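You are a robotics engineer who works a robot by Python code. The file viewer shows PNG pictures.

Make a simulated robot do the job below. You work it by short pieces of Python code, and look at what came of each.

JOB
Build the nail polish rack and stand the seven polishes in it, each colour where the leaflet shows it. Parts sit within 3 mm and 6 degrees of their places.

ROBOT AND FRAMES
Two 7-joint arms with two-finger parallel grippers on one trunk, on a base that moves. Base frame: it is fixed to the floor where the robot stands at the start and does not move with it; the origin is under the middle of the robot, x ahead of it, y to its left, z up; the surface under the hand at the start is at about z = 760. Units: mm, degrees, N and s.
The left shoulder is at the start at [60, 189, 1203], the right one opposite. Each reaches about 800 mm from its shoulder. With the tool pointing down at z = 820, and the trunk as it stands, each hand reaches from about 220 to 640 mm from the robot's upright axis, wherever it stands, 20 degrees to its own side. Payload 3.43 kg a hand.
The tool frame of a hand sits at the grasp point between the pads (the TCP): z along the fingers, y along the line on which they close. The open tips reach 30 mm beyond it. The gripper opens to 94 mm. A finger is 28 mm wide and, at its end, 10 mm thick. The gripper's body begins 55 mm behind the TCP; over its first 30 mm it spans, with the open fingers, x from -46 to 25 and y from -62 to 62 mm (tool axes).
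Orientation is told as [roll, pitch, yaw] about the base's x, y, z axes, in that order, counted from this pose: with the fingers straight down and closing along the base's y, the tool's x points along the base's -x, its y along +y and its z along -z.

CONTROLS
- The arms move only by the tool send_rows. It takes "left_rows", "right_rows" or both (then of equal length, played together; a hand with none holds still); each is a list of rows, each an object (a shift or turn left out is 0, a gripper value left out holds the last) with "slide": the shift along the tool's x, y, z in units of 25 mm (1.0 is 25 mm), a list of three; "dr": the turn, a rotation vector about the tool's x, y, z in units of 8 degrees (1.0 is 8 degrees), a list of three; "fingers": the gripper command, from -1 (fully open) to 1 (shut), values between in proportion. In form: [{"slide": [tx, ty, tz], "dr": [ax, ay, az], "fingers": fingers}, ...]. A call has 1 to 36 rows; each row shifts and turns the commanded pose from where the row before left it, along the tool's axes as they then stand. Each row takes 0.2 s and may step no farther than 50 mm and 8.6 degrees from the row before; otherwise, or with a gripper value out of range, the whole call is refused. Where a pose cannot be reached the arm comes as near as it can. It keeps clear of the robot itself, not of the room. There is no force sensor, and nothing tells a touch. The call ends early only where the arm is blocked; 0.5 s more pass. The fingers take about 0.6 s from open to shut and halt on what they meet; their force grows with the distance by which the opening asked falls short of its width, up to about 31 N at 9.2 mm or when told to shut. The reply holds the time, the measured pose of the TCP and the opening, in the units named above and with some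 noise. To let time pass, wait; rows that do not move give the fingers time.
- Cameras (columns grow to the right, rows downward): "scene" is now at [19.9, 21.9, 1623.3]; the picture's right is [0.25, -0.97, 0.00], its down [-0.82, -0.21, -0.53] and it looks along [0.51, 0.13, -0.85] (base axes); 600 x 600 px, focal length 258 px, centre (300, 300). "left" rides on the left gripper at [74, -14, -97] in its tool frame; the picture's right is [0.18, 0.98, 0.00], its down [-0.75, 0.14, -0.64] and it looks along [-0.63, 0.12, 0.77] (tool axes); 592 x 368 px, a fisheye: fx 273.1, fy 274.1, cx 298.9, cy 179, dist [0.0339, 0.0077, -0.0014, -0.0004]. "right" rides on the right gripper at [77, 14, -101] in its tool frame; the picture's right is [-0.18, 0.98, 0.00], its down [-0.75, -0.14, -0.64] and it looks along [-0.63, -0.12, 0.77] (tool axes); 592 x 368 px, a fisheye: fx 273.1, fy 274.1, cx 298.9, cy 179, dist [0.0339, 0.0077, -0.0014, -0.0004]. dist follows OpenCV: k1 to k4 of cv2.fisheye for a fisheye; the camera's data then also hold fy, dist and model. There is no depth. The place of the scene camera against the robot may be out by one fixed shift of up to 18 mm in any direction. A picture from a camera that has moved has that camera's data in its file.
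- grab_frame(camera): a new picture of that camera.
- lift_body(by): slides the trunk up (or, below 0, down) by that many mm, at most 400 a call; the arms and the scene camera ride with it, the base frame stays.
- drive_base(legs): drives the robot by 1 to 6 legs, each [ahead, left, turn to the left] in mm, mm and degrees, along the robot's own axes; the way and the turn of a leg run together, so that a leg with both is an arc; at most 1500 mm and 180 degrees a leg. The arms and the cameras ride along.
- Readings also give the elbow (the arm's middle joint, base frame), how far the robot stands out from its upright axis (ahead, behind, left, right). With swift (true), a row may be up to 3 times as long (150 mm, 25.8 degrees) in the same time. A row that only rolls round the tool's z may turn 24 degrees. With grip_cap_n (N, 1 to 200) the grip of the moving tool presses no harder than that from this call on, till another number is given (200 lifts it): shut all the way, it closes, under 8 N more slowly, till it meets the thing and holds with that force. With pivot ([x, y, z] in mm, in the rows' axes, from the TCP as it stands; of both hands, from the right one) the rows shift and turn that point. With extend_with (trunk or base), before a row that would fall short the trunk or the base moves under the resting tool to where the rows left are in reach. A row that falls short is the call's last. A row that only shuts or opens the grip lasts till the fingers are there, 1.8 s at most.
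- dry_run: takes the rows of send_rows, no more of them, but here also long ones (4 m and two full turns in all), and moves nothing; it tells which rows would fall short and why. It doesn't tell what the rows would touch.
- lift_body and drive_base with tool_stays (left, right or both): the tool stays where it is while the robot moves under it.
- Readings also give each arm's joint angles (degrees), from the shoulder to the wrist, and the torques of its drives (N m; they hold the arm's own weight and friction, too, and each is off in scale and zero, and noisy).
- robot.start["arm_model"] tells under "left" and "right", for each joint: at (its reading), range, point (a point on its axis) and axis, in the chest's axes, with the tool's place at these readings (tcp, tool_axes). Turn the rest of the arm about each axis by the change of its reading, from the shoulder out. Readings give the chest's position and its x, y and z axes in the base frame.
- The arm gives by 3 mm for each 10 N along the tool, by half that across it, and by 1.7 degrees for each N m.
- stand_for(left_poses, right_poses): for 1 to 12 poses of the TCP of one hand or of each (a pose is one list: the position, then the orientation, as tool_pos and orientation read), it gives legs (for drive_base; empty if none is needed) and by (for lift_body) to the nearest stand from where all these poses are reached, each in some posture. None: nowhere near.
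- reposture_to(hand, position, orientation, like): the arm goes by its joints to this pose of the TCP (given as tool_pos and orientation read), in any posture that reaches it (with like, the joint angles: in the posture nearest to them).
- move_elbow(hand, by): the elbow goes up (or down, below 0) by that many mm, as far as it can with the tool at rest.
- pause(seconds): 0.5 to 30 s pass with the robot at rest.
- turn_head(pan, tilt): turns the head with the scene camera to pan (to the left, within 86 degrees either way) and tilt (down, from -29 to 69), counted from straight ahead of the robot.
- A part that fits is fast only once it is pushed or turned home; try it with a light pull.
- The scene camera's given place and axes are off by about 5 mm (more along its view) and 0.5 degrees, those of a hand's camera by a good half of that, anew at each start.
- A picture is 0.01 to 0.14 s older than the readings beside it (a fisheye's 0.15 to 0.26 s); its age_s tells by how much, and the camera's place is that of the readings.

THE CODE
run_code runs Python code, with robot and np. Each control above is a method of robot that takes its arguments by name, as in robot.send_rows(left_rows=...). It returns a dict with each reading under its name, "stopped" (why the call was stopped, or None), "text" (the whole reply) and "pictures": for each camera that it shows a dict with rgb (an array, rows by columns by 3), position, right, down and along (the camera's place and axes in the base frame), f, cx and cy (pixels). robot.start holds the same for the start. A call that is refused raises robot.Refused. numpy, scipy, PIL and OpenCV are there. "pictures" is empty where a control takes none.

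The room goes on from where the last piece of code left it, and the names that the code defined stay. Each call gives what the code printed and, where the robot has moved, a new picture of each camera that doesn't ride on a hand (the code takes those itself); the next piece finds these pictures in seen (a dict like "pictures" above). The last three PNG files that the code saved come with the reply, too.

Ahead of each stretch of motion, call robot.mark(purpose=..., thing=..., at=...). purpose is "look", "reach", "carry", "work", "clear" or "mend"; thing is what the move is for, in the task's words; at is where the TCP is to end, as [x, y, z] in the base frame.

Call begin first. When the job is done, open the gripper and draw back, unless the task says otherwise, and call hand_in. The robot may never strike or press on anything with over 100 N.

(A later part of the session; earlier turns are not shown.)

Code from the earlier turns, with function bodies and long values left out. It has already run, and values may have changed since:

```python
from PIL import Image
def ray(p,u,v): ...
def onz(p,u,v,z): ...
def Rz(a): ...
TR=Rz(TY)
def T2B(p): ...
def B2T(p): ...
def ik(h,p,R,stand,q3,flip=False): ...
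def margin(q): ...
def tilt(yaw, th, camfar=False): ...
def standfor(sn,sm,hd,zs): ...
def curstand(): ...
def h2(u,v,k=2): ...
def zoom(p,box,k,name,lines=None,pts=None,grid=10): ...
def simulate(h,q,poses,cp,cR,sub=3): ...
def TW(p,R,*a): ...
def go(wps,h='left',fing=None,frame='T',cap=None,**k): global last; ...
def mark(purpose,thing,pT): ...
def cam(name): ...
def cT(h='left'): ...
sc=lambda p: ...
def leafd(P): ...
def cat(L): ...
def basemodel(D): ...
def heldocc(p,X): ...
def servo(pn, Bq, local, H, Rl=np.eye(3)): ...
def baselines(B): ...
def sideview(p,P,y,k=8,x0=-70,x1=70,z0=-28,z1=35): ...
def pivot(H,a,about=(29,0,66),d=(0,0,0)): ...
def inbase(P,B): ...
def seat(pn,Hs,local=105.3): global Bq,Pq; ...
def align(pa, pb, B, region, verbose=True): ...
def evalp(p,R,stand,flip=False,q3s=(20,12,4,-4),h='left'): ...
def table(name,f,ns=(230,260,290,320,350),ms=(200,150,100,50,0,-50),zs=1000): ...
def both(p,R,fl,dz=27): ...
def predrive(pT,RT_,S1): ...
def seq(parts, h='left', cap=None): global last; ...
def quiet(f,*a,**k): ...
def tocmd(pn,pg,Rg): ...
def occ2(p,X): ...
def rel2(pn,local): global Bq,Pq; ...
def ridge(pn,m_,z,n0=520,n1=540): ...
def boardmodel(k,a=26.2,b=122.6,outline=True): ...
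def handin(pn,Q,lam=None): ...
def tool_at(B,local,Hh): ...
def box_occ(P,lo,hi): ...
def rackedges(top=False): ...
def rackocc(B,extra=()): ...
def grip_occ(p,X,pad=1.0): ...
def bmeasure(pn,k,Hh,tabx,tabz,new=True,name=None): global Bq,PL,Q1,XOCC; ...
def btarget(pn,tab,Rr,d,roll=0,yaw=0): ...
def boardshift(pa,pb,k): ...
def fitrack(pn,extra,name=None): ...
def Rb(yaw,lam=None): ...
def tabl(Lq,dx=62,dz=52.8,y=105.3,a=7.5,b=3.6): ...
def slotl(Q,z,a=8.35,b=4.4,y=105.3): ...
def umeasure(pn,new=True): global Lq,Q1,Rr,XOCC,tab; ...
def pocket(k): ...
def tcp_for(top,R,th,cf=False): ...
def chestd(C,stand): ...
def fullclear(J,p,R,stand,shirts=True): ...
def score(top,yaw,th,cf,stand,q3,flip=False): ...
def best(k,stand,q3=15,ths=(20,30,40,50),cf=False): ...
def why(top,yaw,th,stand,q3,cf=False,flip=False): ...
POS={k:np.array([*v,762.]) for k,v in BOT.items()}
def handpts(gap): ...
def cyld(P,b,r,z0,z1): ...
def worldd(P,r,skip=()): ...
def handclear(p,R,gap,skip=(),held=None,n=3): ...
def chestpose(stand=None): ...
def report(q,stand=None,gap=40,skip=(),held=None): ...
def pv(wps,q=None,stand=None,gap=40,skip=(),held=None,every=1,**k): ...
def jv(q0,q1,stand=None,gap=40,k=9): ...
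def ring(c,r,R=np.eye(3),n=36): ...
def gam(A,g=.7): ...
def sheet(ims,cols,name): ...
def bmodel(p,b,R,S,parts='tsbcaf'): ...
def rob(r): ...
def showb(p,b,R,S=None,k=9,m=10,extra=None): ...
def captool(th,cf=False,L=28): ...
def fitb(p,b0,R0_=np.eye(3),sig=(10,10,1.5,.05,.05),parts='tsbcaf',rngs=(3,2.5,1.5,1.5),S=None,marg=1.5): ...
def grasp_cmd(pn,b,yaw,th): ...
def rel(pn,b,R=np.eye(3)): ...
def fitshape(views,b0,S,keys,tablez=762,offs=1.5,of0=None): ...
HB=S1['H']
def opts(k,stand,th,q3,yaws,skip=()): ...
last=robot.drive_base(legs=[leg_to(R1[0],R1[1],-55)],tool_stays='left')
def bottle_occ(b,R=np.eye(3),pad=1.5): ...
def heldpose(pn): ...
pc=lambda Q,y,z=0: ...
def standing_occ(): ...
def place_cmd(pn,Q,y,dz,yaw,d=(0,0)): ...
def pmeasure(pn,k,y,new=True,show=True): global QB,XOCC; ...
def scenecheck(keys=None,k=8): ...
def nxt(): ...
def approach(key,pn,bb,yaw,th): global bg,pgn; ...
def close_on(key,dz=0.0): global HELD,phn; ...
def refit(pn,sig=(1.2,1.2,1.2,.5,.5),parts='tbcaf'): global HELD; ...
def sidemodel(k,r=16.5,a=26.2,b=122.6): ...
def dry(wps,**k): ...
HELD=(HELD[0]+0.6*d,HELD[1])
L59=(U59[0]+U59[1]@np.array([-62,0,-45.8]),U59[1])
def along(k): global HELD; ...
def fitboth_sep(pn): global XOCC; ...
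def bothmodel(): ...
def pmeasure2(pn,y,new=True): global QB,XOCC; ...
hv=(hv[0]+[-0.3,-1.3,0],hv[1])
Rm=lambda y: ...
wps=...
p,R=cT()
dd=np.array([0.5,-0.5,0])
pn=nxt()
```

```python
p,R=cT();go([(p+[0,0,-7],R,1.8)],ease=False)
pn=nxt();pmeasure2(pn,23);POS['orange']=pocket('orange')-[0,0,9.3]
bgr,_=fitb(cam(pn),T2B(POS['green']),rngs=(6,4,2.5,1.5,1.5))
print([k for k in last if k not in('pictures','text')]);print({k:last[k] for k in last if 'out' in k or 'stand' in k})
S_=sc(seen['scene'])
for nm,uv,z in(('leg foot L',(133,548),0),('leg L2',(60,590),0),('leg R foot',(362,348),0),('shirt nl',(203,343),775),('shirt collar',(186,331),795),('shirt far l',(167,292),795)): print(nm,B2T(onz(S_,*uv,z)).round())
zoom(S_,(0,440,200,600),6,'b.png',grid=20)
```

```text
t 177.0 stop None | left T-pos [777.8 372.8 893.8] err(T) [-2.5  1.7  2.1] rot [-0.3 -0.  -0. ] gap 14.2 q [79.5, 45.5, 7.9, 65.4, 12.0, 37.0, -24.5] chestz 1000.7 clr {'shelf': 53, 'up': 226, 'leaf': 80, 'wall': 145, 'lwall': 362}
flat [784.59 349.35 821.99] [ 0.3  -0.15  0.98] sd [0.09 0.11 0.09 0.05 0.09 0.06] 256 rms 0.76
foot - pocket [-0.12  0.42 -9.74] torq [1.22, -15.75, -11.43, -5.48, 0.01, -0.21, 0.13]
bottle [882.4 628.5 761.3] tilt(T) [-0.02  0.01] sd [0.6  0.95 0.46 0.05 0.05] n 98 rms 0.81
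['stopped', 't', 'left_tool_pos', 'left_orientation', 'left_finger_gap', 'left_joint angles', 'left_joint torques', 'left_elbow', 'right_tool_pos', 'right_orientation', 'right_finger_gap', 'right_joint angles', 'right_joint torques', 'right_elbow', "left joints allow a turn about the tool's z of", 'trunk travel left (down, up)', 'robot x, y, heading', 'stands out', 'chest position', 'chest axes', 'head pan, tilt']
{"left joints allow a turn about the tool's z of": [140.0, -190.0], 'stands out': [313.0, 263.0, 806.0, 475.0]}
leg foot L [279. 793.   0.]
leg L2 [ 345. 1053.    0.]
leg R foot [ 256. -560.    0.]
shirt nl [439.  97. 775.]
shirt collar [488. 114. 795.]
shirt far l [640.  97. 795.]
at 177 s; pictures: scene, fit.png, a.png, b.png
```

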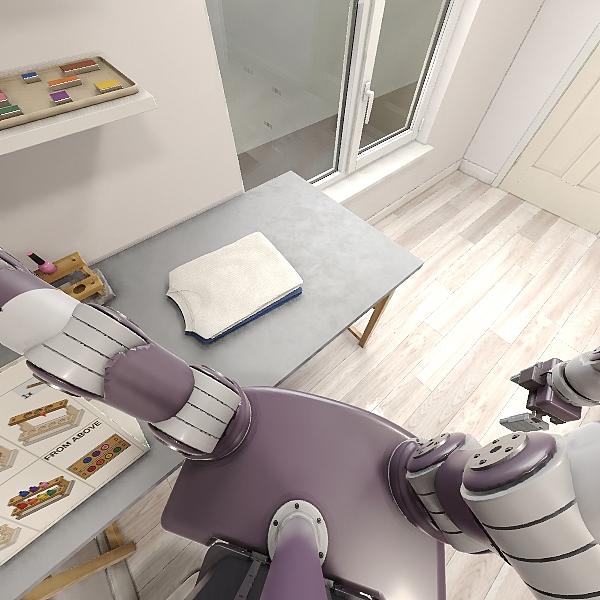

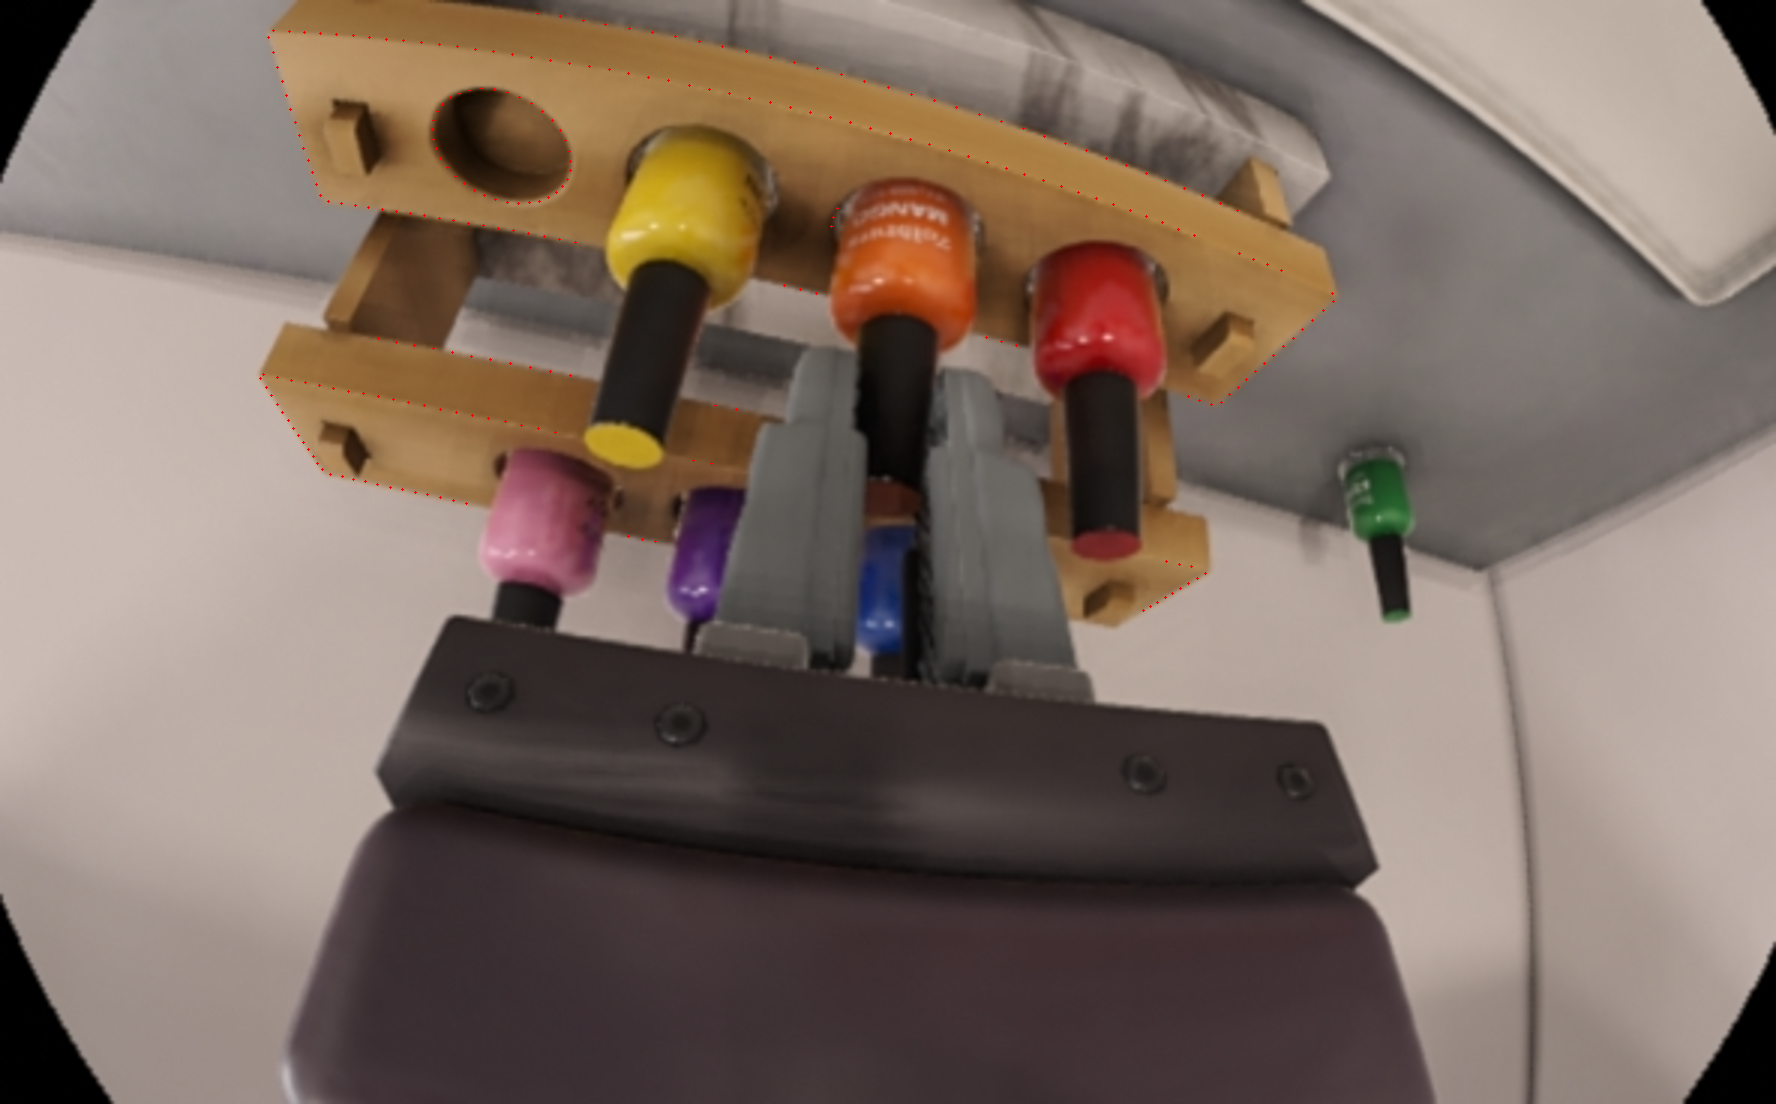

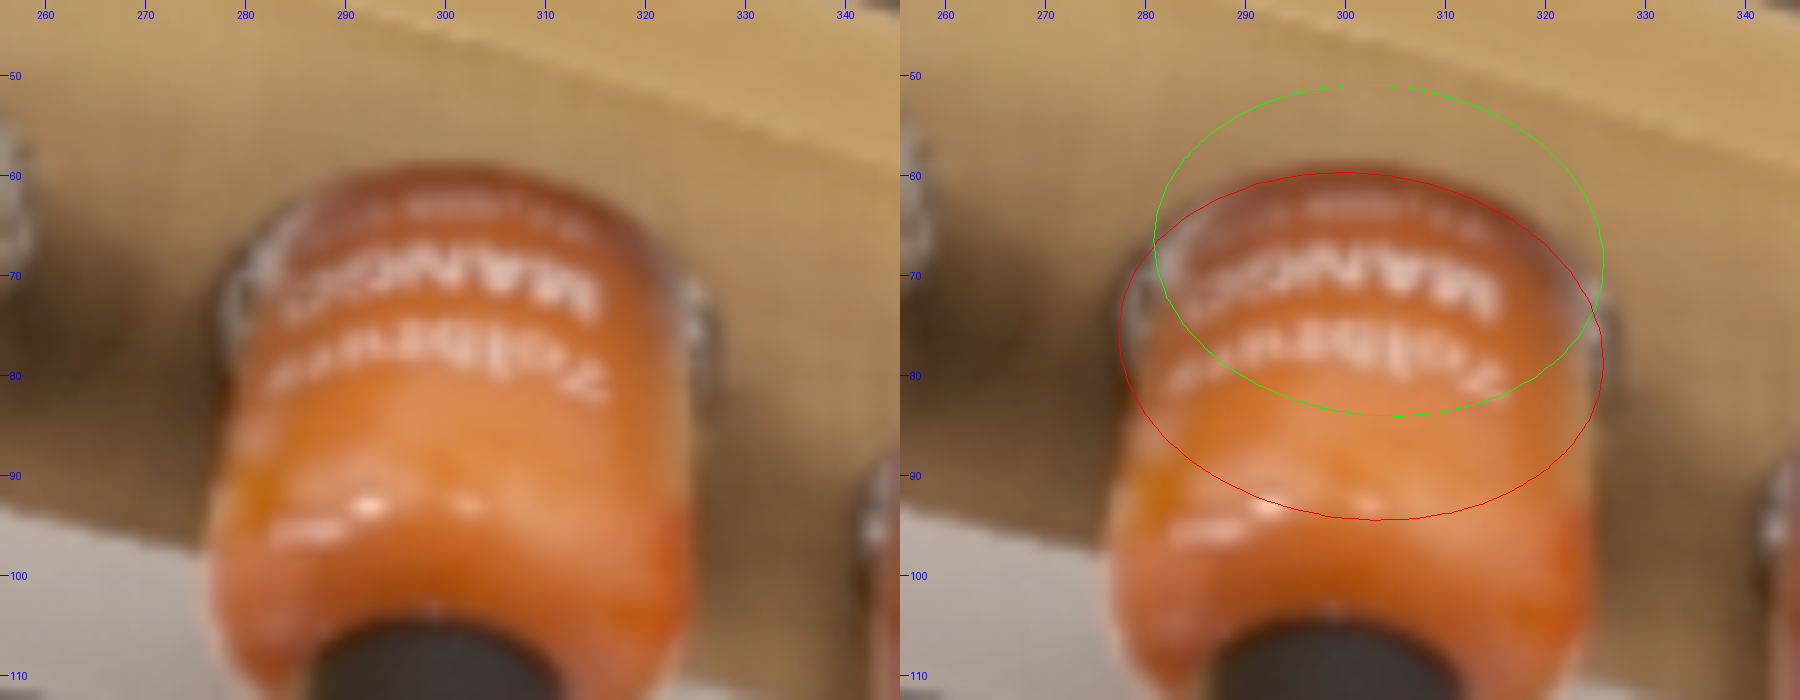

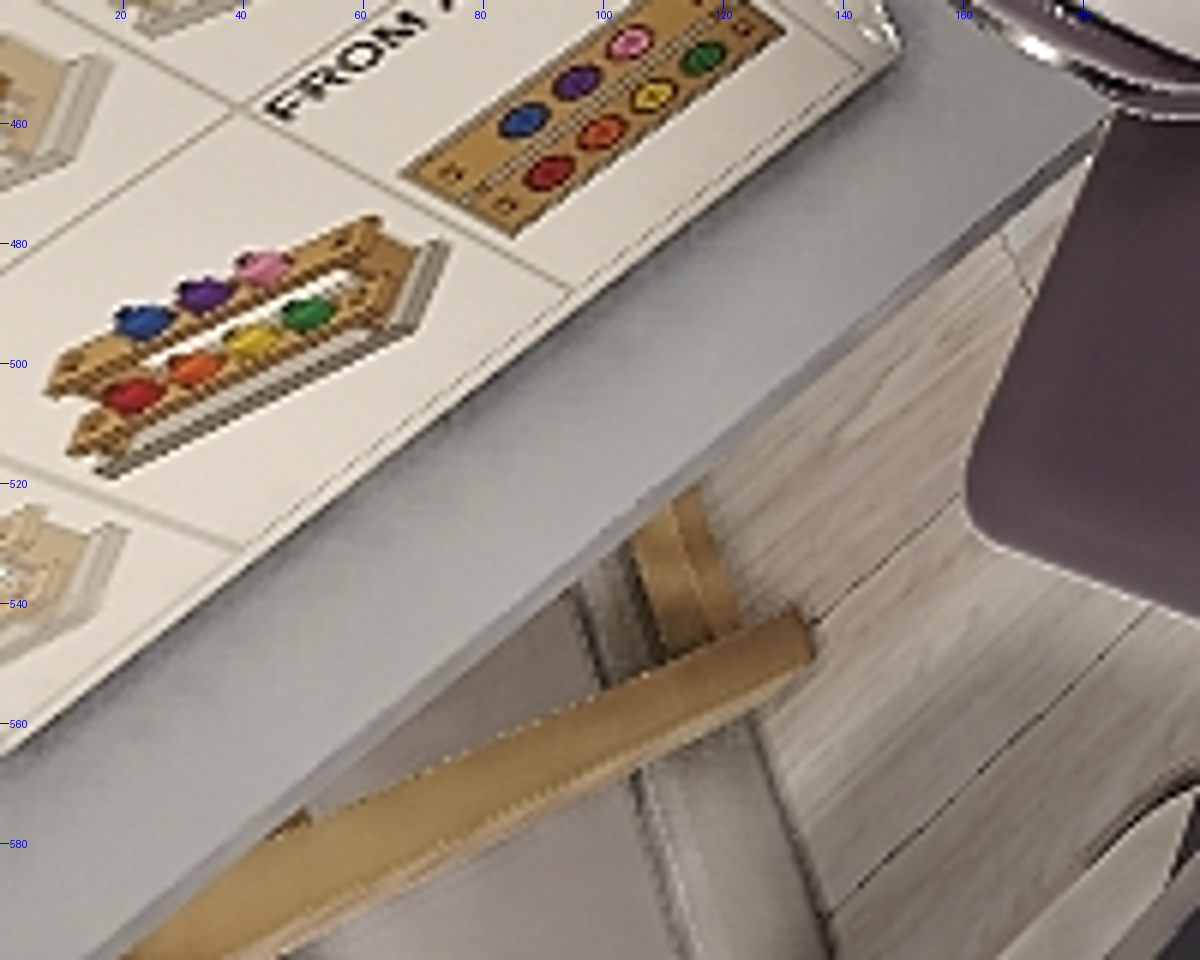

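```python
A=cam('l91');st=curstand();print(st,B2T(A['position']).round())
def toR(P): return Rz(-st[2])@(B2T(P)-np.array([st[0],st[1],0]))
c0=toR(A['position']);print('cam in robot',c0.round())
def bear(u,v):
    d=toR(A['position']+ray(A,*h2(u,v,2))*100)-c0;return d[1]/d[0],d
for nm,pts in(('panel a',[(160,62),(88,178)]),('panel b',[(258,102),(180,247)]),('frame b',[(280,115),(198,268)]),('frame a',[(124,42),(55,140)]),('side back',[(92,28),(10,115)])):
    s=[bear(*q)[0] for q in pts];print(nm,np.round(s,3),'y at x=0,-50,-100,-150,-200:',[round(c0[1]+np.mean(s)*(x-c0[0])) for x in(0,-50,-100,-150,-200)])
zoom(gam(A),(0,0,160,150),8,'a.png',grid=20)
r=robot.grab_frame(camera='right')['pictures']['right'];Image.fromarray(r['rgb']).resize((1184,736)).save('b.png')
```

```text
(np.float64(30.3279725526215), np.float64(91.41779958436669), -55.16, np.float64(1000.7)) [406.  33. 903.]
cam in robot [263. 275. 903.]
panel a [0.592 0.614] y at x=0,-50,-100,-150,-200: [116, 86, 56, 26, -4]
panel b [0.938 0.949] y at x=0,-50,-100,-150,-200: [27, -21, -68, -115, -162]
frame b [1.05  1.042] y at x=0,-50,-100,-150,-200: [0, -53, -105, -157, -210]
frame a [0.486 0.5  ] y at x=0,-50,-100,-150,-200: [145, 120, 96, 71, 46]
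side back [0.408 0.392] y at x=0,-50,-100,-150,-200: [169, 149, 129, 109, 89]
at 177 s; pictures: a.png, b.png
```

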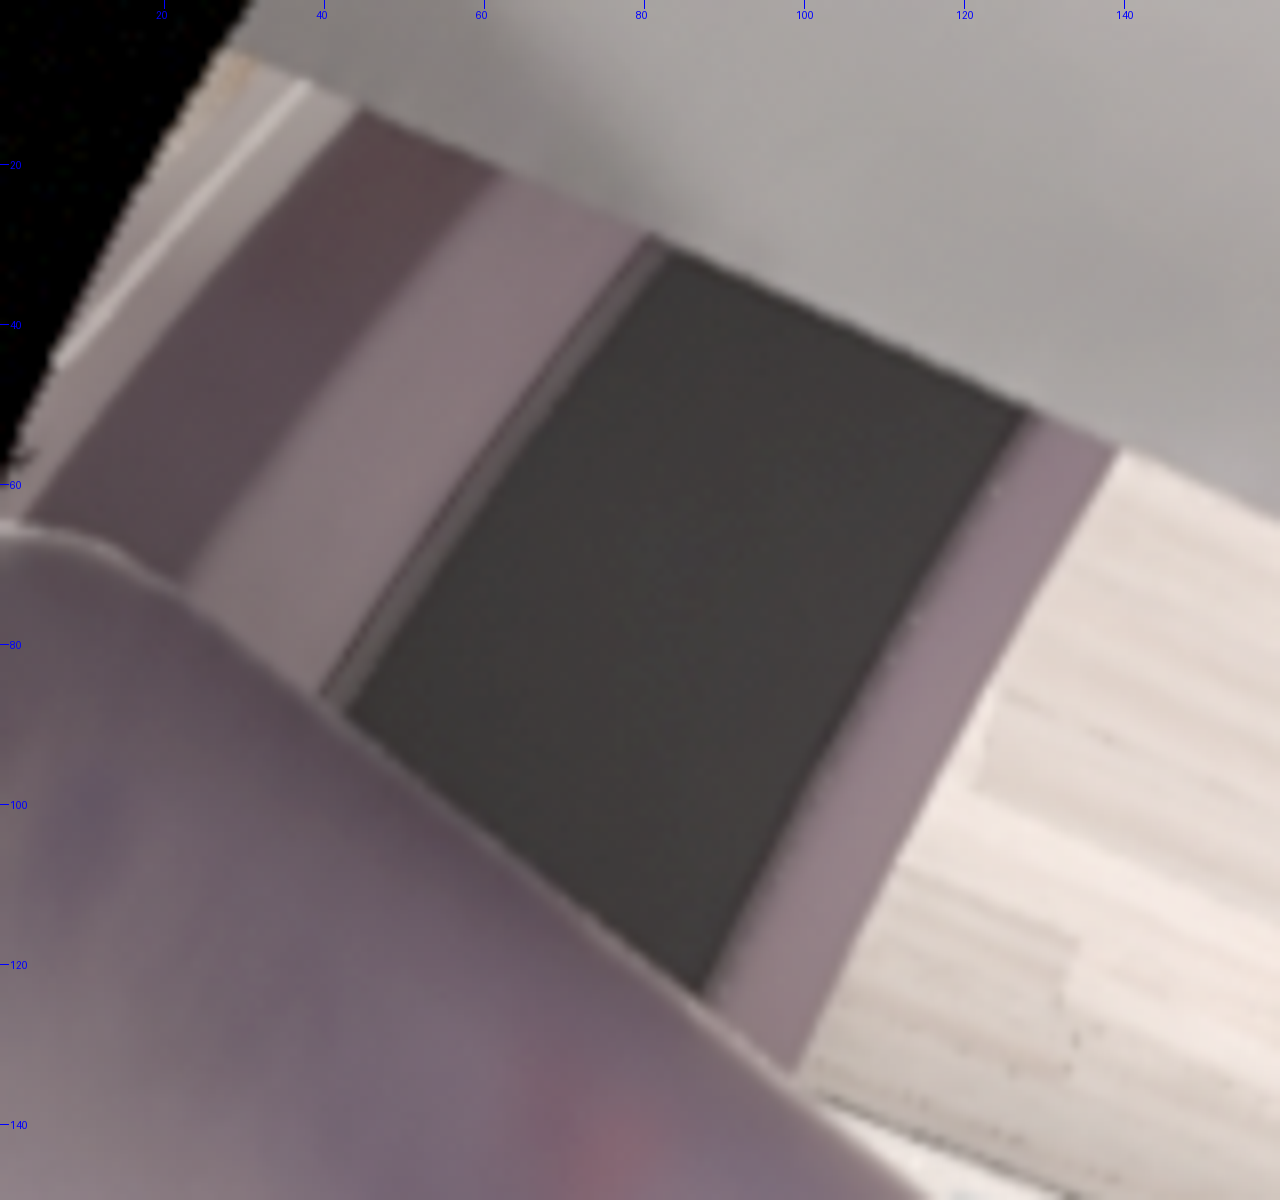

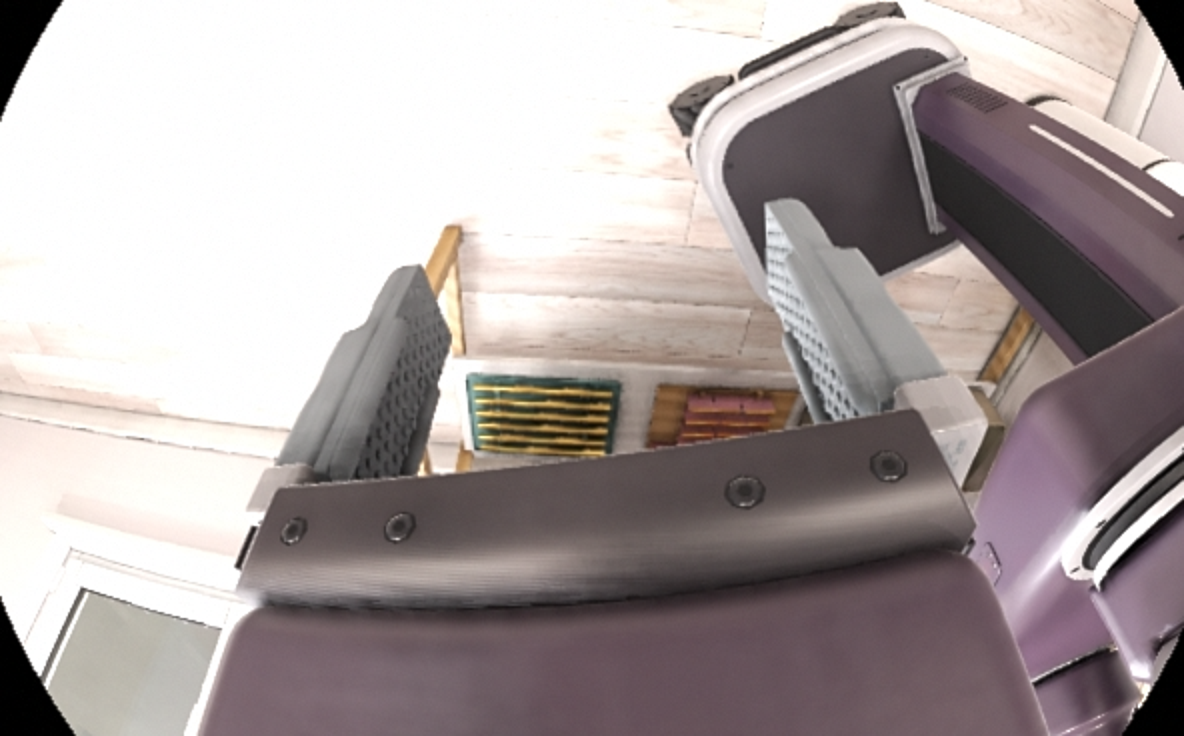

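```python
Rr_=dict(r);print(B2T(Rr_['position']).round(),[k for k in Rr_ if k!='rgb'])
def rT(u,v): return TR.T@ray(Rr_,*h2(u,v,2))
cT_=B2T(Rr_['position'])
def atz(u,v,z): d=rT(u,v);return cT_+d*(z-cT_[2])/d[2]
def atm(u,v,m): d=rT(u,v);return cT_+d*(m-cT_[1])/d[1]
foot=atz(456,228,0);print('leg foot',foot.round())
for nm,uv in(('stretcher near',(450,258)),('stretcher/shelf',(458,356)),('shelf corner',(447,357))): print(nm,atm(*uv,foot[1]).round())
for z in(0,100,150,200,250): print('shelf edge z',z,atz(480,357,z).round(),atz(750,361,z).round())
for z in(0,60,120,180,240): print('base pts z',z,[(Rz(-st[2])@(atz(*uv,z)-[st[0],st[1],0]))[:2].round() for uv in((668,108),(692,150),(770,302),(890,280),(960,242))])
im=Image.fromarray(Rr_['rgb']).crop((200,90,420,240)).resize((220*8,150*8),Image.BICUBIC);Image.fromarray((((np.array(im)/255.)**2.2)*255).astype(np.uint8)).save('a.png')
```

```text
[-219. -337.  973.] ['position', 'right', 'down', 'along', 'f', 'cx', 'cy', 'fy', 'dist', 'model', 'age_s']
leg foot [ 278. -582.    0.]
stretcher near [ 310. -582.   65.]
stretcher/shelf [ 543. -582.   82.]
shelf corner [ 476. -582.  165.]
shelf edge z 0 [ 612. -552.    0.] [579.  89.   0.]
shelf edge z 100 [ 526. -530.  100.] [497.  45. 100.]
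shelf edge z 150 [ 484. -519.  150.] [456.  23. 150.]
shelf edge z 200 [ 441. -508.  200.] [415.   2. 200.]
shelf edge z 250 [ 398. -497.  250.] [374. -20. 250.]
base pts z 0 [array([ 224., -177.]), array([222., -84.]), array([215., 311.]), array([-63., 396.]), array([-254.,  380.])]
base pts z 60 [array([ 223., -193.]), array([ 221., -107.]), array([214., 264.]), array([-46., 344.]), array([-225.,  329.])]
base pts z 120 [array([ 222., -210.]), array([ 220., -129.]), array([214., 217.]), array([-29., 292.]), array([-196.,  278.])]
base pts z 180 [array([ 221., -227.]), array([ 219., -152.]), array([214., 170.]), array([-13., 240.]), array([-168.,  227.])]
base pts z 240 [array([ 220., -244.]), array([ 219., -174.]), array([213., 123.]), array([  4., 187.]), array([-139.,  176.])]
at 177 s; pictures: a.png
```

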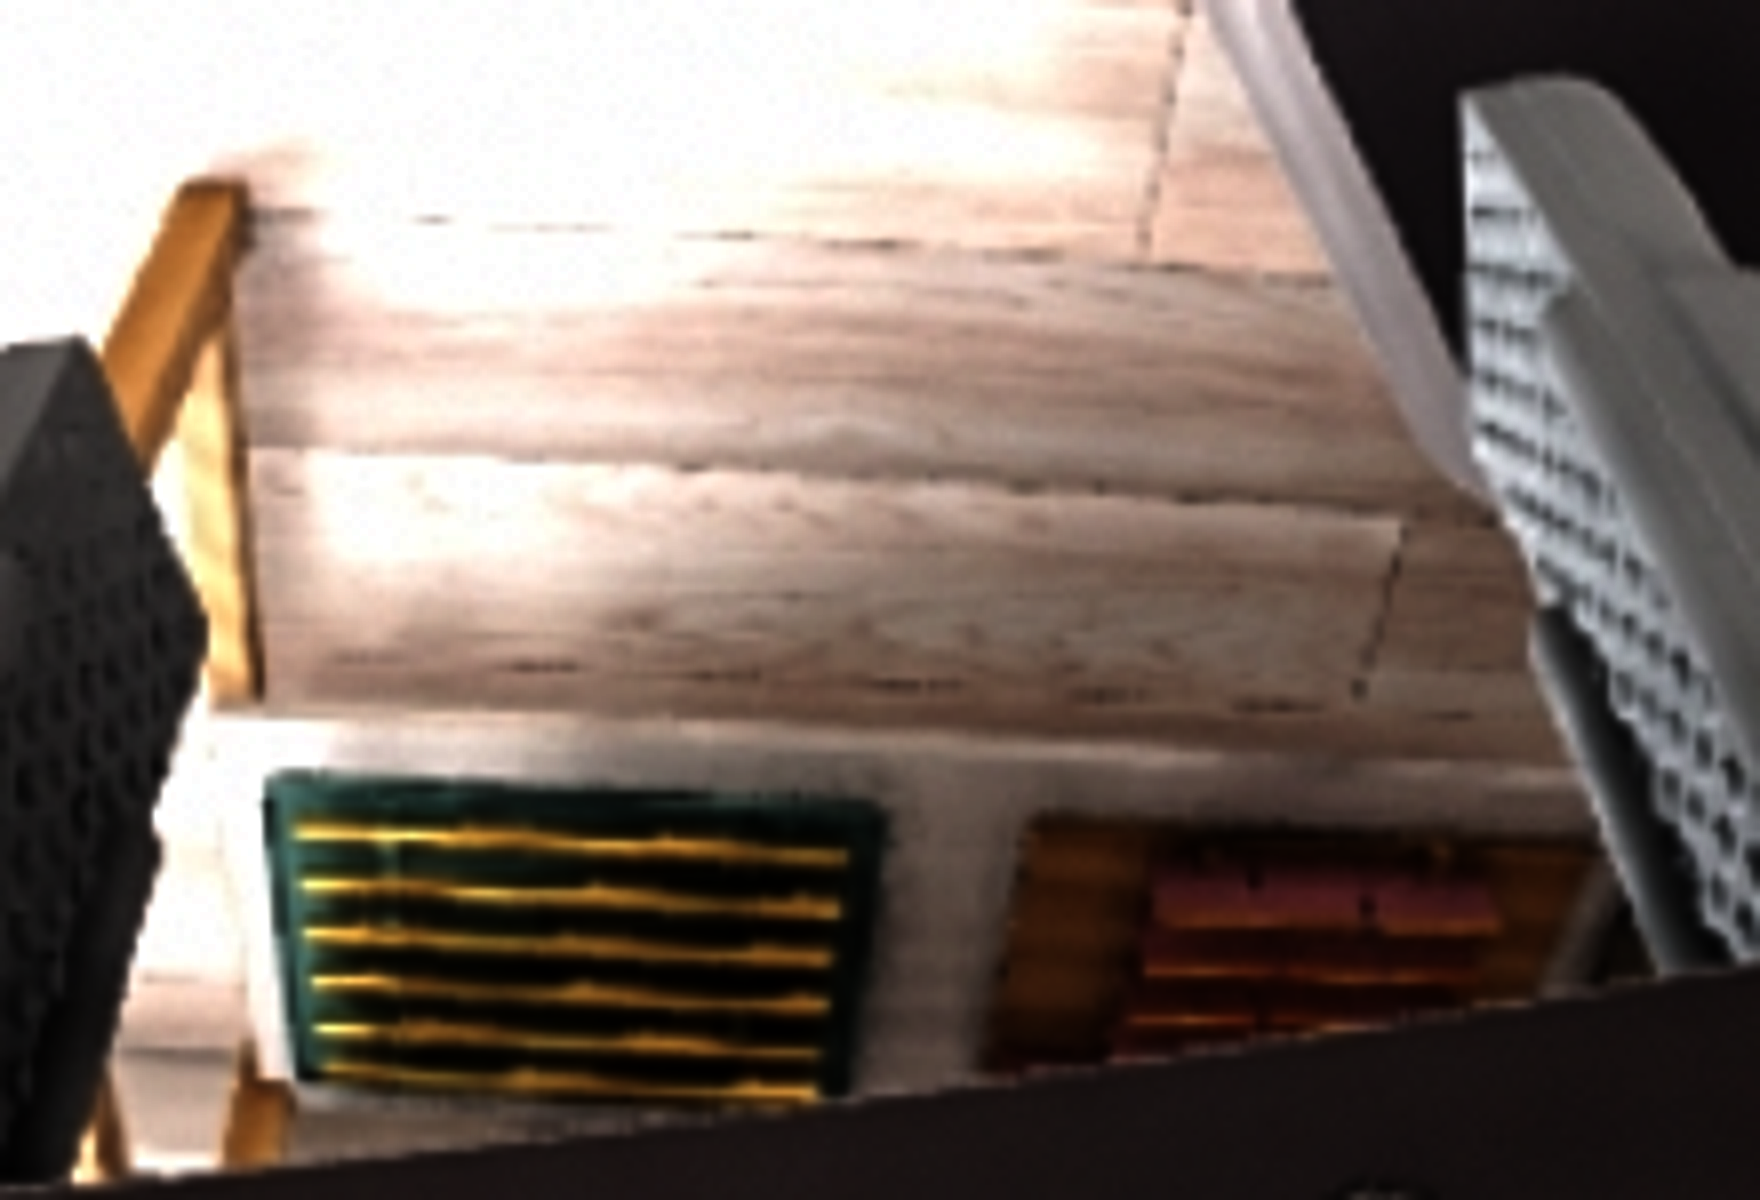

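```python
POS['green'][:2]=[883,627]
def ev(top,yaw,th,st,q3,skip):
    R=tilt(yaw,th);p=tcp_for(top,R,th);r=ik('left',p,R,st,q3)
    if r is None: return -99,'reach',None
    c=fullclear(r[1],p,R,st);c.pop('shirt');c.pop('table');c.update(handclear(p,R,30,skip,n=1));c['jnt']=margin(r[0])*3;c['J4']=(r[0][3]-18)*3;c['J6']=(r[0][5]-8)*6;k=min(c,key=c.get);return c[k],k,r[0]
res=[]
for zs in(1050,1100,1150):
  for sn in(270,300,325):
    for sm in(160,200,240):
        st=standfor(sn,sm,-55,zs);o=[]
        for th in(30,38,46,54):
            az=np.degrees(np.arctan2(627-sm,883-sn))
            a=max((ev(POS['green']+[0,0,HB],az+d,th,st,2,('green',))+(round(az+d),) for d in(0,12,24)),key=lambda x:x[0])
            b=max((ev(pocket('green')+[0,0,HB+8],y,th,st,15,('green','yellow','pink'))+(y,) for y in(-15,0,25,35)),key=lambda x:x[0])
            o.append(f'{th}: {a[0]:4.0f} {a[1]:5s}{a[3]:3d} /{b[0]:4.0f} {b[1]:5s}{b[3]:3d}')
        print(zs,sn,sm,' | '.join(o))
```

```text
1050 270 160 30:  -99 reach 37 /  22 shelf  0 | 38:  -99 reach 37 /  27 rack -15 | 46:  -99 reach 37 /  30 rack   0 | 54:  -99 reach 37 /  27 rack -15
1050 270 200 30:  -99 reach 35 /  20 J6     0 | 38:  -99 reach 35 /  27 rack -15 | 46:  -99 reach 35 /  27 rack -15 | 54:  -27 leaf  35 /  27 rack -15
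1050 270 240 30:  -99 reach 32 /  19 shelf-15 | 38:  -51 leaf  32 /  27 rack -15 | 46:  -11 leaf  32 /  27 rack -15 | 54:   -8 leaf  44 /  27 rack -15
1050 300 160 30:  -99 reach 39 /  15 shelf  0 | 38:  -99 reach 39 /  29 J6     0 | 46:  -99 reach 39 /  30 rack   0 | 54:  -16 leaf  51 /  27 rack -15
1050 300 200 30:  -99 reach 36 /  12 shelf-15 | 38:  -33 leaf  36 /  27 rack -15 | 46:   -9 leaf  36 /  27 rack -15 | 54:   -6 leaf  48 /  27 rack -15
1050 300 240 30:  -41 leaf  34 /  11 shelf-15 | 38:   -1 leaf  34 /  27 rack -15 | 46:    5 leaf  46 /  27 rack -15 | 54:    7 leaf  46 /  22 rack  35
1050 325 160 30:  -99 reach 40 /   8 shelf  0 | 38:  -99 reach 40 /  27 shelf  0 | 46:   -1 leaf  52 /  27 rack -15 | 54:    7 rack  52 /  27 rack -15
1050 325 200 30:  -99 reach 37 /   6 shelf-15 | 38:   -4 leaf  37 /  25 shelf  0 | 46:    5 leaf  49 /  27 rack -15 | 54:    7 leaf  49 /  18 jnt   35
1050 325 240 30:   -6 leaf  35 /   5 shelf-15 | 38:    4 leaf  35 /  22 shelf-15 | 46:    5 leaf  47 /  27 rack -15 | 54:    5 leaf  47 /  22 rack  35
1100 270 160 30:  -99 reach 37 /   9 shelf-15 | 38:  -99 reach 37 /  28 shelf  0 | 46:  -99 reach 37 /  27 rack -15 | 54:  -99 reach 37 /  27 rack -15
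1100 270 200 30:  -99 reach 35 /   7 shelf-15 | 38:  -99 reach 35 /  26 shelf  0 | 46:  -99 reach 35 /  27 rack -15 | 54:  -16 leaf  35 /  22 rack  35
1100 270 240 30:  -99 reach 32 /   6 shelf-15 | 38:  -99 reach 32 /  23 shelf-15 | 46:    8 leaf  32 /  27 rack -15 | 54:   13 leaf  44 /  22 rack  35
1100 300 160 30:  -99 reach 39 /   1 shelf  0 | 38:  -99 reach 39 /  19 shelf  0 | 46:  -99 reach 39 /  27 rack -15 | 54:  -11 J6    39 /  18 jnt  -15
1100 300 200 30:  -99 reach 36 /  -2 shelf-15 | 38:  -99 reach 36 /  17 shelf  0 | 46:   15 leaf  36 /  27 rack -15 | 54:   12 rack  48 /   7 jnt   35
1100 300 240 30:  -99 reach 34 /  -4 shelf-15 | 38:   26 wall  34 /  14 shelf-15 | 46:   24 J6    46 /  18 shelf 25 | 54:   16 rack  46 /  14 jnt   35
1100 325 160 30:  -99 reach 40 /  -7 shelf  0 | 38:  -99 reach 40 /  11 shelf  0 | 46:   15 leaf  40 /  25 shelf-15 | 54:    7 rack  52 /   7 jnt  -15
1100 325 200 30:  -99 reach 37 /  -8 shelf  0 | 38:   25 wall  37 /   9 shelf  0 | 46:   16 rack  49 /  18 jnt  -15 | 54:   10 rack  49 /  -5 jnt   35
1100 325 240 30:   19 wall  35 / -10 shelf  0 | 38:   22 J6    35 /   6 shelf-15 | 46:   19 J6    47 /   5 jnt  -15 | 54:   14 rack  47 /   0 jnt   35
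1150 270 160 30:  -99 reach 37 /  -1 shelf  0 | 38:  -99 reach 37 /  17 shelf-15 | 46:  -99 reach 37 /  27 rack -15 | 54:  -99 reach 37 /  16 jnt  -15
1150 270 200 30:  -99 reach 35 /  -4 shelf-15 | 38:  -99 reach 35 /  14 shelf-15 | 46:  -99 reach 35 /  26 jnt  -15 | 54:  -99 reach 35 /   7 jnt   35
1150 270 240 30:  -99 reach 32 /  -6 shelf-15 | 38:  -99 reach 32 /  11 shelf-15 | 46:   -9 J4    32 /  15 jnt   25 | 54:   18 rack  44 /  14 jnt   35
1150 300 160 30:  -99 reach 39 / -12 shelf  0 | 38:  -99 reach 39 /   7 shelf-15 | 46:  -99 reach 39 /  20 shelf-15 | 54:  -99 reach 39 /   1 jnt  -15
1150 300 200 30:  -99 reach 36 / -14 shelf  0 | 38:  -99 reach 36 /   4 shelf-15 | 46:   14 J4    36 /   8 jnt  -15 | 54:   12 rack  48 /  -9 jnt   35
1150 300 240 30:  -99 reach 34 / -15 shelf  0 | 38:   26 wall  34 /   1 shelf-15 | 46:   23 J6    46 /  -2 jnt   25 | 54:   16 rack  46 /  -4 jnt   35
1150 325 160 30:  -99 reach 40 / -20 shelf  0 | 38:  -99 reach 40 /  -1 shelf-15 | 46:  -99 reach 40 /   9 jnt  -15 | 54:    7 rack  52 / -11 jnt  -15
1150 325 200 30:  -99 reach 37 / -22 shelf  0 | 38:   25 wall  37 /  -6 shelf-15 | 46:   16 rack  49 /  -5 jnt  -15 | 54:   10 rack  49 / -21 jnt   35
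1150 325 240 30:   19 wall  35 / -24 shelf  0 | 38:   18 wall  47 /  -9 shelf-15 | 46:   17 shelf 47 / -14 jnt  -15 | 54:   14 rack  47 / -18 jnt   35
at 177 s; pictures: none, as the robot has not moved
```

```python
S0=curstand();L2=standfor(298,245,-55.16,1100);print(S0,L2)
p,R=cT();back=p-R[:,2]*45+[-20,-3,-2];P0=(np.array([715,430,940.]),tilt(35,36))
q0=pv([(back,R,22),P0],gap=28,v=40)
def stay(q,Sa,Sb,P,k=4):
    for f in np.linspace(0,1,k+1)[1:]:
        S=tuple(np.array(Sa)*(1-f)+np.array(Sb)*f);q=simulate('left',q,[TW(*P)[:2]],*chestpose(S),sub=4)[-1][0];print('  stay',np.round(S),report(q,S,28))
    return q
Sl=(S0[0],S0[1],S0[2],1100);q1=stay(q0,S0,Sl,P0,2);q2=stay(q1,Sl,L2,P0,3)
TH=42;YAW=45;Rg=tilt(YAW,TH);pg=tcp_for(POS['green']+[0,0,HB],Rg,TH);pp=pg-Rg[:,2]*60+[0,0,10]
q3=pv([(np.array([780,530,930.]),tilt(45,40)),(pp,Rg)],q=q2,stand=L2,gap=28);q4=pv([(pg,Rg)],q=q3,stand=L2,gap=28,skip=('green',))
H_=(captool(TH),np.array([np.sin(np.radians(TH)),0,np.cos(np.radians(TH))]))
for y in(-8,28):
    Rp=tilt(y,TH);hv_=tcp_for(pocket('green')+[0,0,HB+7],Rp,TH);print('yaw',y)
    q5=pv([(pg+[-10,-10,40],Rg,22),(np.array([745,520,925.]),tilt(48 if y>0 else 25,TH)),(np.array([712,400,925.]),tilt(42 if y>0 else 5,TH)),(np.array([720,280,920.]),tilt(y,TH)),(hv_,Rp)],q=q4,stand=L2,gap=14,held=H_,skip=('green',))
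```

```text
(np.float64(30.3279725526215), np.float64(91.41779958436669), -55.16, np.float64(1000.7)) (111, 186, -55.16, 1100)
0 [773. 370. 899.] q[ 79  44   8  67  11  37 -24] shelf 51 leaf 86 chest 282 {'orange': 7, 'yellow': 13, 'red': 15} 
1 [758. 368. 914.] q[ 80  40   9  71  12  36 -24] shelf 46 leaf 102 chest 284 {'orange': 10, 'yellow': 15, 'red': 19} 
2 [743. 366. 928.] q[ 80  36  10  74  12  36 -25] shelf 42 leaf 118 chest 285 {'orange': 26, 'yellow': 27, 'red': 34} 
3 [736. 378. 932.] q[ 81  33  11  77  10  32 -20] shelf 48 leaf 126 chest 285 {'orange': 27, 'red': 35, 'yellow': 41} 
4 [730. 393. 934.] q[ 82  32  11  79   6  28 -12] shelf 54 leaf 123 chest 284 {'orange': 32, 'red': 40, 'yellow': 58} 
5 [724. 408. 937.] q[82 31 12 81  0 24 -2] shelf 60 leaf 119 chest 284 {'red': 39, 'orange': 43, 'yellow': 74} 
6 [718. 423. 939.] q[83 29 13 82 -8 21 11] shelf 65 leaf 115 chest 283 {'red': 41, 'orange': 57, 'rack': 87} 
7 [715. 430. 940.] q[ 83  29  14  82 -13  19  18] shelf 68 leaf 114 chest 282 {'red': 45, 'orange': 64, 'rack': 90} 
  stay [  30.   91.  -55. 1050.] [715. 430. 940.] q[ 83  32  18  82 -20  13  25] shelf 64 leaf 125 chest 273 {'red': 45, 'orange': 64, 'rack': 90}
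  stay [  30.   91.  -55. 1100.] [715. 430. 940.] q[ 83  33  27  77 -33   8  38] shelf 60 leaf 131 chest 259 {'red': 45, 'orange': 64, 'rack': 90}
  stay [  57.  123.  -55. 1100.] [715. 430. 940.] q[ 81  19  47  74 -46   8  53] shelf 59 leaf 132 chest 236 {'red': 45, 'orange': 64, 'rack': 90}
  stay [  84.  154.  -55. 1100.] [715. 430. 940.] q[ 78   4  63  72 -52   9  61] shelf 59 leaf 132 chest 211 {'red': 45, 'orange': 64, 'rack': 90}
  stay [ 111.  186.  -55. 1100.] [715. 430. 940.] q[ 75  -9  76  72 -56  11  68] shelf 60 leaf 110 chest 189 {'red': 45, 'orange': 64, 'rack': 90}
0 [725. 445. 938.] q[ 76  -5  75  69 -56  11  68] shelf 54 leaf 110 chest 191 {'red': 40, 'orange': 68, 'rack': 81} 
1 [744. 475. 935.] q[ 78   2  72  62 -56  12  68] shelf 42 leaf 110 chest 197 {'red': 45, 'rack': 64, 'orange': 86} 
2 [764. 506. 932.] q[ 80  11  67  56 -55  14  68] shelf 32 leaf 110 chest 205 {'rack': 53, 'red': 66, 'blue': 84} 
3 [785. 534. 928.] q[ 82  20  62  51 -53  15  66] shelf 23 leaf 110 chest 216 {'rack': 61, 'red': 74, 'blue': 78} 
4 [810. 557. 915.] q[ 83  31  53  47 -50  15  62] shelf 18 leaf 108 chest 227 {'red': 53, 'rack': 70, 'blue': 79} 
5 [835. 580. 902.] q[ 84  42  43  43 -46  15  57] shelf 16 leaf 99 chest 241 {'red': 44, 'green': 60, 'rack': 61} 
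6 [847. 591. 895.] q[ 84  48  37  42 -43  16  54] shelf 15 leaf 91 chest 248 {'green': 45, 'red': 46, 'rack': 49} 
0 [854. 598. 882.] q[ 84  54  34  40 -41  16  52] shelf 23 leaf 84 chest 250 {'rack': 38, 'wall': 45, 'red': 47} 
1 [868. 612. 854.] q[ 85  65  24  35 -36  17  47] shelf 47 leaf 56 chest 257 {'rack': 25, 'wall': 31, 'red': 54} 
2 [875. 619. 841.] q[ 85  72  19  32 -33  19  43] shelf 62 leaf 40 chest 260 {'wall': 24, 'rack': 26, 'table': 49} 
yaw -8
0 [873. 617. 851.] q[ 85  69  21  34 -34  18  44] shelf 52 leaf 48 chest 260 {'table': 9, 'rack': 25, 'wall': 27} 
1 [868. 612. 870.] q[ 85  63  24  37 -35  18  45] shelf 34 leaf 65 chest 259 {'table': 29, 'rack': 30, 'wall': 32} 
2 [851. 599. 886.] q[ 85  53  32  43 -39  14  47] shelf 19 leaf 86 chest 253 {'table': 45, 'rack': 47, 'wall': 51} 
3 [822. 577. 897.] q[ 86  40  43  51 -44   7  49] shelf 24 leaf 102 chest 240 {'table': 55, 'red': 61, 'rack': 62} 
4 [792. 555. 908.] q[ 87  28  51  58 -47   1  47] shelf 36 leaf 109 chest 229 {'table': 66, 'red': 69, 'rack': 73} 
5 [763. 533. 919.] q[ 88  19  56  66 -49  -5  45] shelf 52 leaf 110 chest 221 {'rack': 54, 'red': 76, 'table': 77} 
6 [741. 505. 925.] q[ 88  11  60  74 -52  -9  43] shelf 67 leaf 110 chest 215 {'rack': 33, 'red': 68, 'tray': 71} 
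7 [731. 468. 925.] q[ 87   6  63  78 -53 -13  41] shelf 78 leaf 109 chest 207 {'rack': 22, 'red': 40, 'tray': 66} 
8 [721. 431. 925.] q[ 85   1  66  83 -54 -16  38] shelf 88 leaf 99 chest 201 {'rack': 26, 'red': 27, 'orange': 53} 
9 [712. 394. 925.] q[ 82  -4  68  86 -55 -18  36] shelf 96 leaf 91 chest 196 {'rack': 31, 'orange': 38, 'red': 38} 
10 [715. 356. 923.] q[ 77  -7  71  87 -52 -18  35] shelf 96 leaf 92 chest 185 {'rack': 28, 'orange': 34, 'yellow': 39} 
11 [717. 318. 922.] q[ 71  -9  73  87 -50 -18  33] shelf 94 leaf 93 chest 173 {'rack': 26, 'yellow': 30, 'orange': 51} 
12 [720. 280. 920.] q[ 66 -10  75  86 -47 -17  32] shelf 93 leaf 96 chest 163 {'rack': 23, 'yellow': 44, 'tray': 58} 
13 [758. 281. 913.] q[ 65   0  70  79 -50 -15  35] shelf 65 leaf 110 chest 182 {'rack': 10, 'yellow': 21, 'pink': 48} 
14 [777. 282. 909.] q[ 64   6  67  76 -51 -15  37] shelf 52 leaf 110 chest 186 {'rack': 6, 'yellow': 17, 'pink': 29} 
yaw 28
0 [873. 617. 851.] q[ 85  69  21  34 -34  18  44] shelf 52 leaf 48 chest 260 {'table': 9, 'rack': 25, 'wall': 27} 
1 [868. 612. 870.] q[ 85  63  24  37 -35  18  45] shelf 34 leaf 65 chest 259 {'table': 29, 'rack': 30, 'wall': 32} 
2 [851. 599. 886.] q[ 84  52  34  41 -42  16  53] shelf 20 leaf 86 chest 250 {'rack': 42, 'table': 45, 'wall': 48} 
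3 [821. 577. 897.] q[ 84  38  50  42 -52  15  64] shelf 26 leaf 103 chest 231 {'red': 44, 'table': 56, 'rack': 61} 
4 [792. 555. 908.] q[ 83  25  64  42 -58  15  71] shelf 35 leaf 110 chest 210 {'red': 57, 'table': 66, 'rack': 71} 
5 [762. 533. 919.] q[ 82  12  76  45 -62  16  77] shelf 48 leaf 110 chest 190 {'rack': 57, 'red': 65, 'table': 77} 
6 [741. 505. 925.] q[ 80   1  85  47 -65  17  81] shelf 60 leaf 110 chest 172 {'rack': 35, 'tray': 69, 'red': 71} 
7 [731. 468. 925.] q[ 76  -8  93  49 -67  18  85] shelf 70 leaf 110 chest 156 {'rack': 23, 'red': 45, 'tray': 65} 
8 [720. 431. 925.] q[ 71 -15  95  56 -74  19  94] shelf 78 leaf 110 chest 149 {'rack': 27, 'red': 31, 'orange': 58} 
9 [712. 393. 925.] q[ 66 -17  92  65 -83  20 106] shelf 84 leaf 106 chest 151 {'rack': 33, 'red': 38, 'orange': 42} 
10 [715. 355. 923.] q[ 60 -17  89  70 -89  21 114] shelf 85 leaf 109 chest 152 {'rack': 30, 'orange': 34, 'yellow': 43} 
11 [718. 317. 922.] q[ 55 -18  89  72 -91  21 116] shelf 88 leaf 110 chest 145 {'rack': 27, 'yellow': 31, 'orange': 48} 
12 [722. 280. 920.] q[ 50 -17  89  71 -91  22 117] shelf 90 leaf 110 chest 139 {'rack': 23, 'yellow': 40, 'tray': 58} 
13 [759. 277. 913.] q[ 50  -5  83  64 -88  22 114] shelf 65 leaf 110 chest 149 {'rack': 10, 'yellow': 19, 'pink': 49} 
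14 [778. 275. 909.] q[ 50   1  80  61 -86  22 112] shelf 53 leaf 110 chest 153 {'rack': 6, 'yellow': 17, 'pink': 33}
at 177 s; pictures: none, as the robot has not moved
```

```python
L2=standfor(298,243,-55.16,1105)
P0=(np.array([722,455,935.]),tilt(0,32))
q0=pv([(back,R,22),P0],gap=28,v=40,every=2)
Sl=(S0[0],S0[1],S0[2],1105);q1=stay(q0,S0,Sl,P0,2);q2=stay(q1,Sl,L2,P0,3)
TH=42;YAW=24;Rg=tilt(YAW,TH);pg=tcp_for(POS['green']+[0,0,HB],Rg,TH);pp=pg-Rg[:,2]*60+[0,0,10]
q3=pv([(np.array([770,545,915.]),tilt(12,39)),(pp,Rg)],q=q2,stand=L2,gap=28);q4=pv([(pg,Rg)],q=q3,stand=L2,gap=28,skip=('green',))
y=-16;Rp=tilt(y,TH);hv_=tcp_for(pocket('green')+[0,0,HB+7],Rp,TH);print('yaw',y)
q5=pv([(pg+[-16,-8,35],tilt(20,TH),22),(np.array([750,535,915.]),tilt(-5,TH)),(np.array([718,420,918.]),tilt(-22,TH)),(np.array([722,300,918.]),tilt(-24,TH)),(hv_,Rp)],q=q4,stand=L2,gap=14,held=H_,skip=('green',))
print(report(q5,L2,28,('green',)))
```

```text
0 [773. 370. 899.] q[ 79  44   8  67  11  37 -24] shelf 51 leaf 86 chest 282 {'orange': 7, 'yellow': 13, 'red': 15} 
2 [743. 366. 929.] q[ 80  36  10  75  12  36 -25] shelf 42 leaf 119 chest 285 {'orange': 26, 'yellow': 27, 'red': 34} 
4 [726. 436. 934.] q[ 90  38  10  70  27  39 -51] shelf 63 leaf 105 chest 288 {'red': 36, 'orange': 54, 'rack': 83} 
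5 [722. 455. 935.] q[ 93  39  10  68  30  40 -57] shelf 69 leaf 99 chest 288 {'red': 43, 'orange': 71, 'rack': 86} 
  stay [  30.   91.  -55. 1053.] [722. 455. 935.] q[ 93  42  14  69  35  34 -63] shelf 67 leaf 118 chest 280 {'red': 43, 'orange': 71, 'rack': 86}
  stay [  30.   91.  -55. 1105.] [722. 455. 935.] q[ 93  46  17  68  41  30 -70] shelf 63 leaf 126 chest 271 {'red': 43, 'orange': 71, 'rack': 86}
  stay [  57.  122.  -55. 1105.] [722. 455. 935.] q[ 92  36  24  76  49  25 -79] shelf 59 leaf 133 chest 263 {'red': 43, 'orange': 71, 'rack': 86}
  stay [  84.  153.  -55. 1105.] [722. 455. 935.] q[ 91  27  32  83  59  21 -88] shelf 55 leaf 136 chest 253 {'red': 43, 'orange': 71, 'rack': 86}
  stay [ 111.  184.  -55. 1105.] [722. 455. 935.] q[ 89  17  42  87  68  19 -97] shelf 52 leaf 113 chest 241 {'red': 43, 'orange': 71, 'rack': 86}
0 [731. 472. 931.] q[ 90  19  42  84  70  18 -98] shelf 50 leaf 113 chest 240 {'red': 43, 'rack': 76, 'orange': 80} 
1 [749. 506. 924.] q[ 92  24  43  77  74  18 -98] shelf 48 leaf 113 chest 240 {'rack': 58, 'red': 63, 'blue': 100} 
2 [767. 540. 916.] q[ 94  30  42  70  77  17 -98] shelf 47 leaf 112 chest 241 {'rack': 63, 'red': 91, 'blue': 116} 
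3 [794. 567. 908.] q[ 93  39  34  65  75  14 -91] shelf 36 leaf 107 chest 250 {'rack': 76, 'green': 87, 'red': 89} 
4 [822. 593. 899.] q[ 92  51  21  64  68  11 -80] shelf 24 leaf 93 chest 263 {'green': 57, 'wall': 80, 'rack': 80} 
5 [837. 606. 895.] q[ 92  59  11  65  61  10 -71] shelf 19 leaf 81 chest 270 {'green': 45, 'wall': 65, 'rack': 80} 
0 [846. 610. 882.] q[ 92  64   6  63  57  10 -66] shelf 21 leaf 71 chest 271 {'wall': 56, 'rack': 74, 'table': 90} 
1 [864. 619. 854.] q[ 91  76  -3  58  45  11 -53] shelf 39 leaf 43 chest 273 {'wall': 38, 'table': 63, 'rack': 69} 
2 [873. 623. 841.] q[ 91  83  -7  52  37  13 -45] shelf 55 leaf 26 chest 272 {'wall': 29, 'table': 49, 'rack': 67} 
yaw -16
0 [869. 620. 850.] q[ 91  79  -5  55  42  13 -52] shelf 45 leaf 35 chest 273 {'table': 9, 'wall': 36, 'rack': 70} 
1 [860. 616. 870.] q[ 92  73  -2  59  51  14 -63] shelf 30 leaf 53 chest 273 {'table': 28, 'wall': 45, 'rack': 74} 
2 [837. 600. 883.] q[ 93  62   9  64  70  16 -87] shelf 27 leaf 77 chest 269 {'table': 42, 'wall': 68, 'rack': 73} 
3 [807. 578. 894.] q[  95   51   20   68   80   21 -104] shelf 39 leaf 95 chest 261 {'table': 53, 'rack': 87, 'red': 94} 
4 [778. 556. 905.] q[  97   42   26   73   82   26 -114] shelf 52 leaf 105 chest 254 {'table': 63, 'rack': 69, 'tray': 84} 
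5 [749. 533. 915.] q[  99   36   30   79   82   31 -121] shelf 66 leaf 110 chest 248 {'rack': 47, 'tray': 68, 'table': 74} 
6 [739. 495. 916.] q[  97   31   34   83   84   33 -127] shelf 71 leaf 112 chest 244 {'rack': 16, 'red': 54, 'tray': 62} 
7 [728. 457. 917.] q[  95   26   37   87   85   34 -133] shelf 74 leaf 108 chest 239 {'rack': 15, 'red': 30, 'tray': 58} 
8 [718. 419. 918.] q[  93   22   40   91   86   35 -137] shelf 77 leaf 104 chest 235 {'rack': 22, 'red': 28, 'orange': 43} 
9 [719. 379. 918.] q[  88   18   44   93   93   33 -141] shelf 74 leaf 106 chest 229 {'rack': 22, 'orange': 28, 'red': 41} 
10 [721. 340. 918.] q[  82   14   48   95  101   32 -144] shelf 72 leaf 108 chest 222 {'rack': 21, 'yellow': 28, 'orange': 37} 
11 [722. 301. 918.] q[  76   10   52   96  108   30 -147] shelf 71 leaf 110 chest 207 {'rack': 21, 'yellow': 33, 'tray': 56} 
12 [759. 289. 912.] q[  70   13   52   89  116   25 -145] shelf 49 leaf 113 chest 209 {'rack': 9, 'yellow': 15, 'pink': 45} 
13 [777. 283. 909.] q[  68   16   52   85  120   22 -144] shelf 39 leaf 113 chest 207 {'rack': 6, 'yellow': 17, 'pink': 29} 
[777. 283. 909.] q[  68   16   52   85  120   22 -144] shelf 39 leaf 113 chest 207 {'yellow': 14, 'pink': 25, 'rack': 27}
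at 177 s; pictures: none, as the robot has not moved
```

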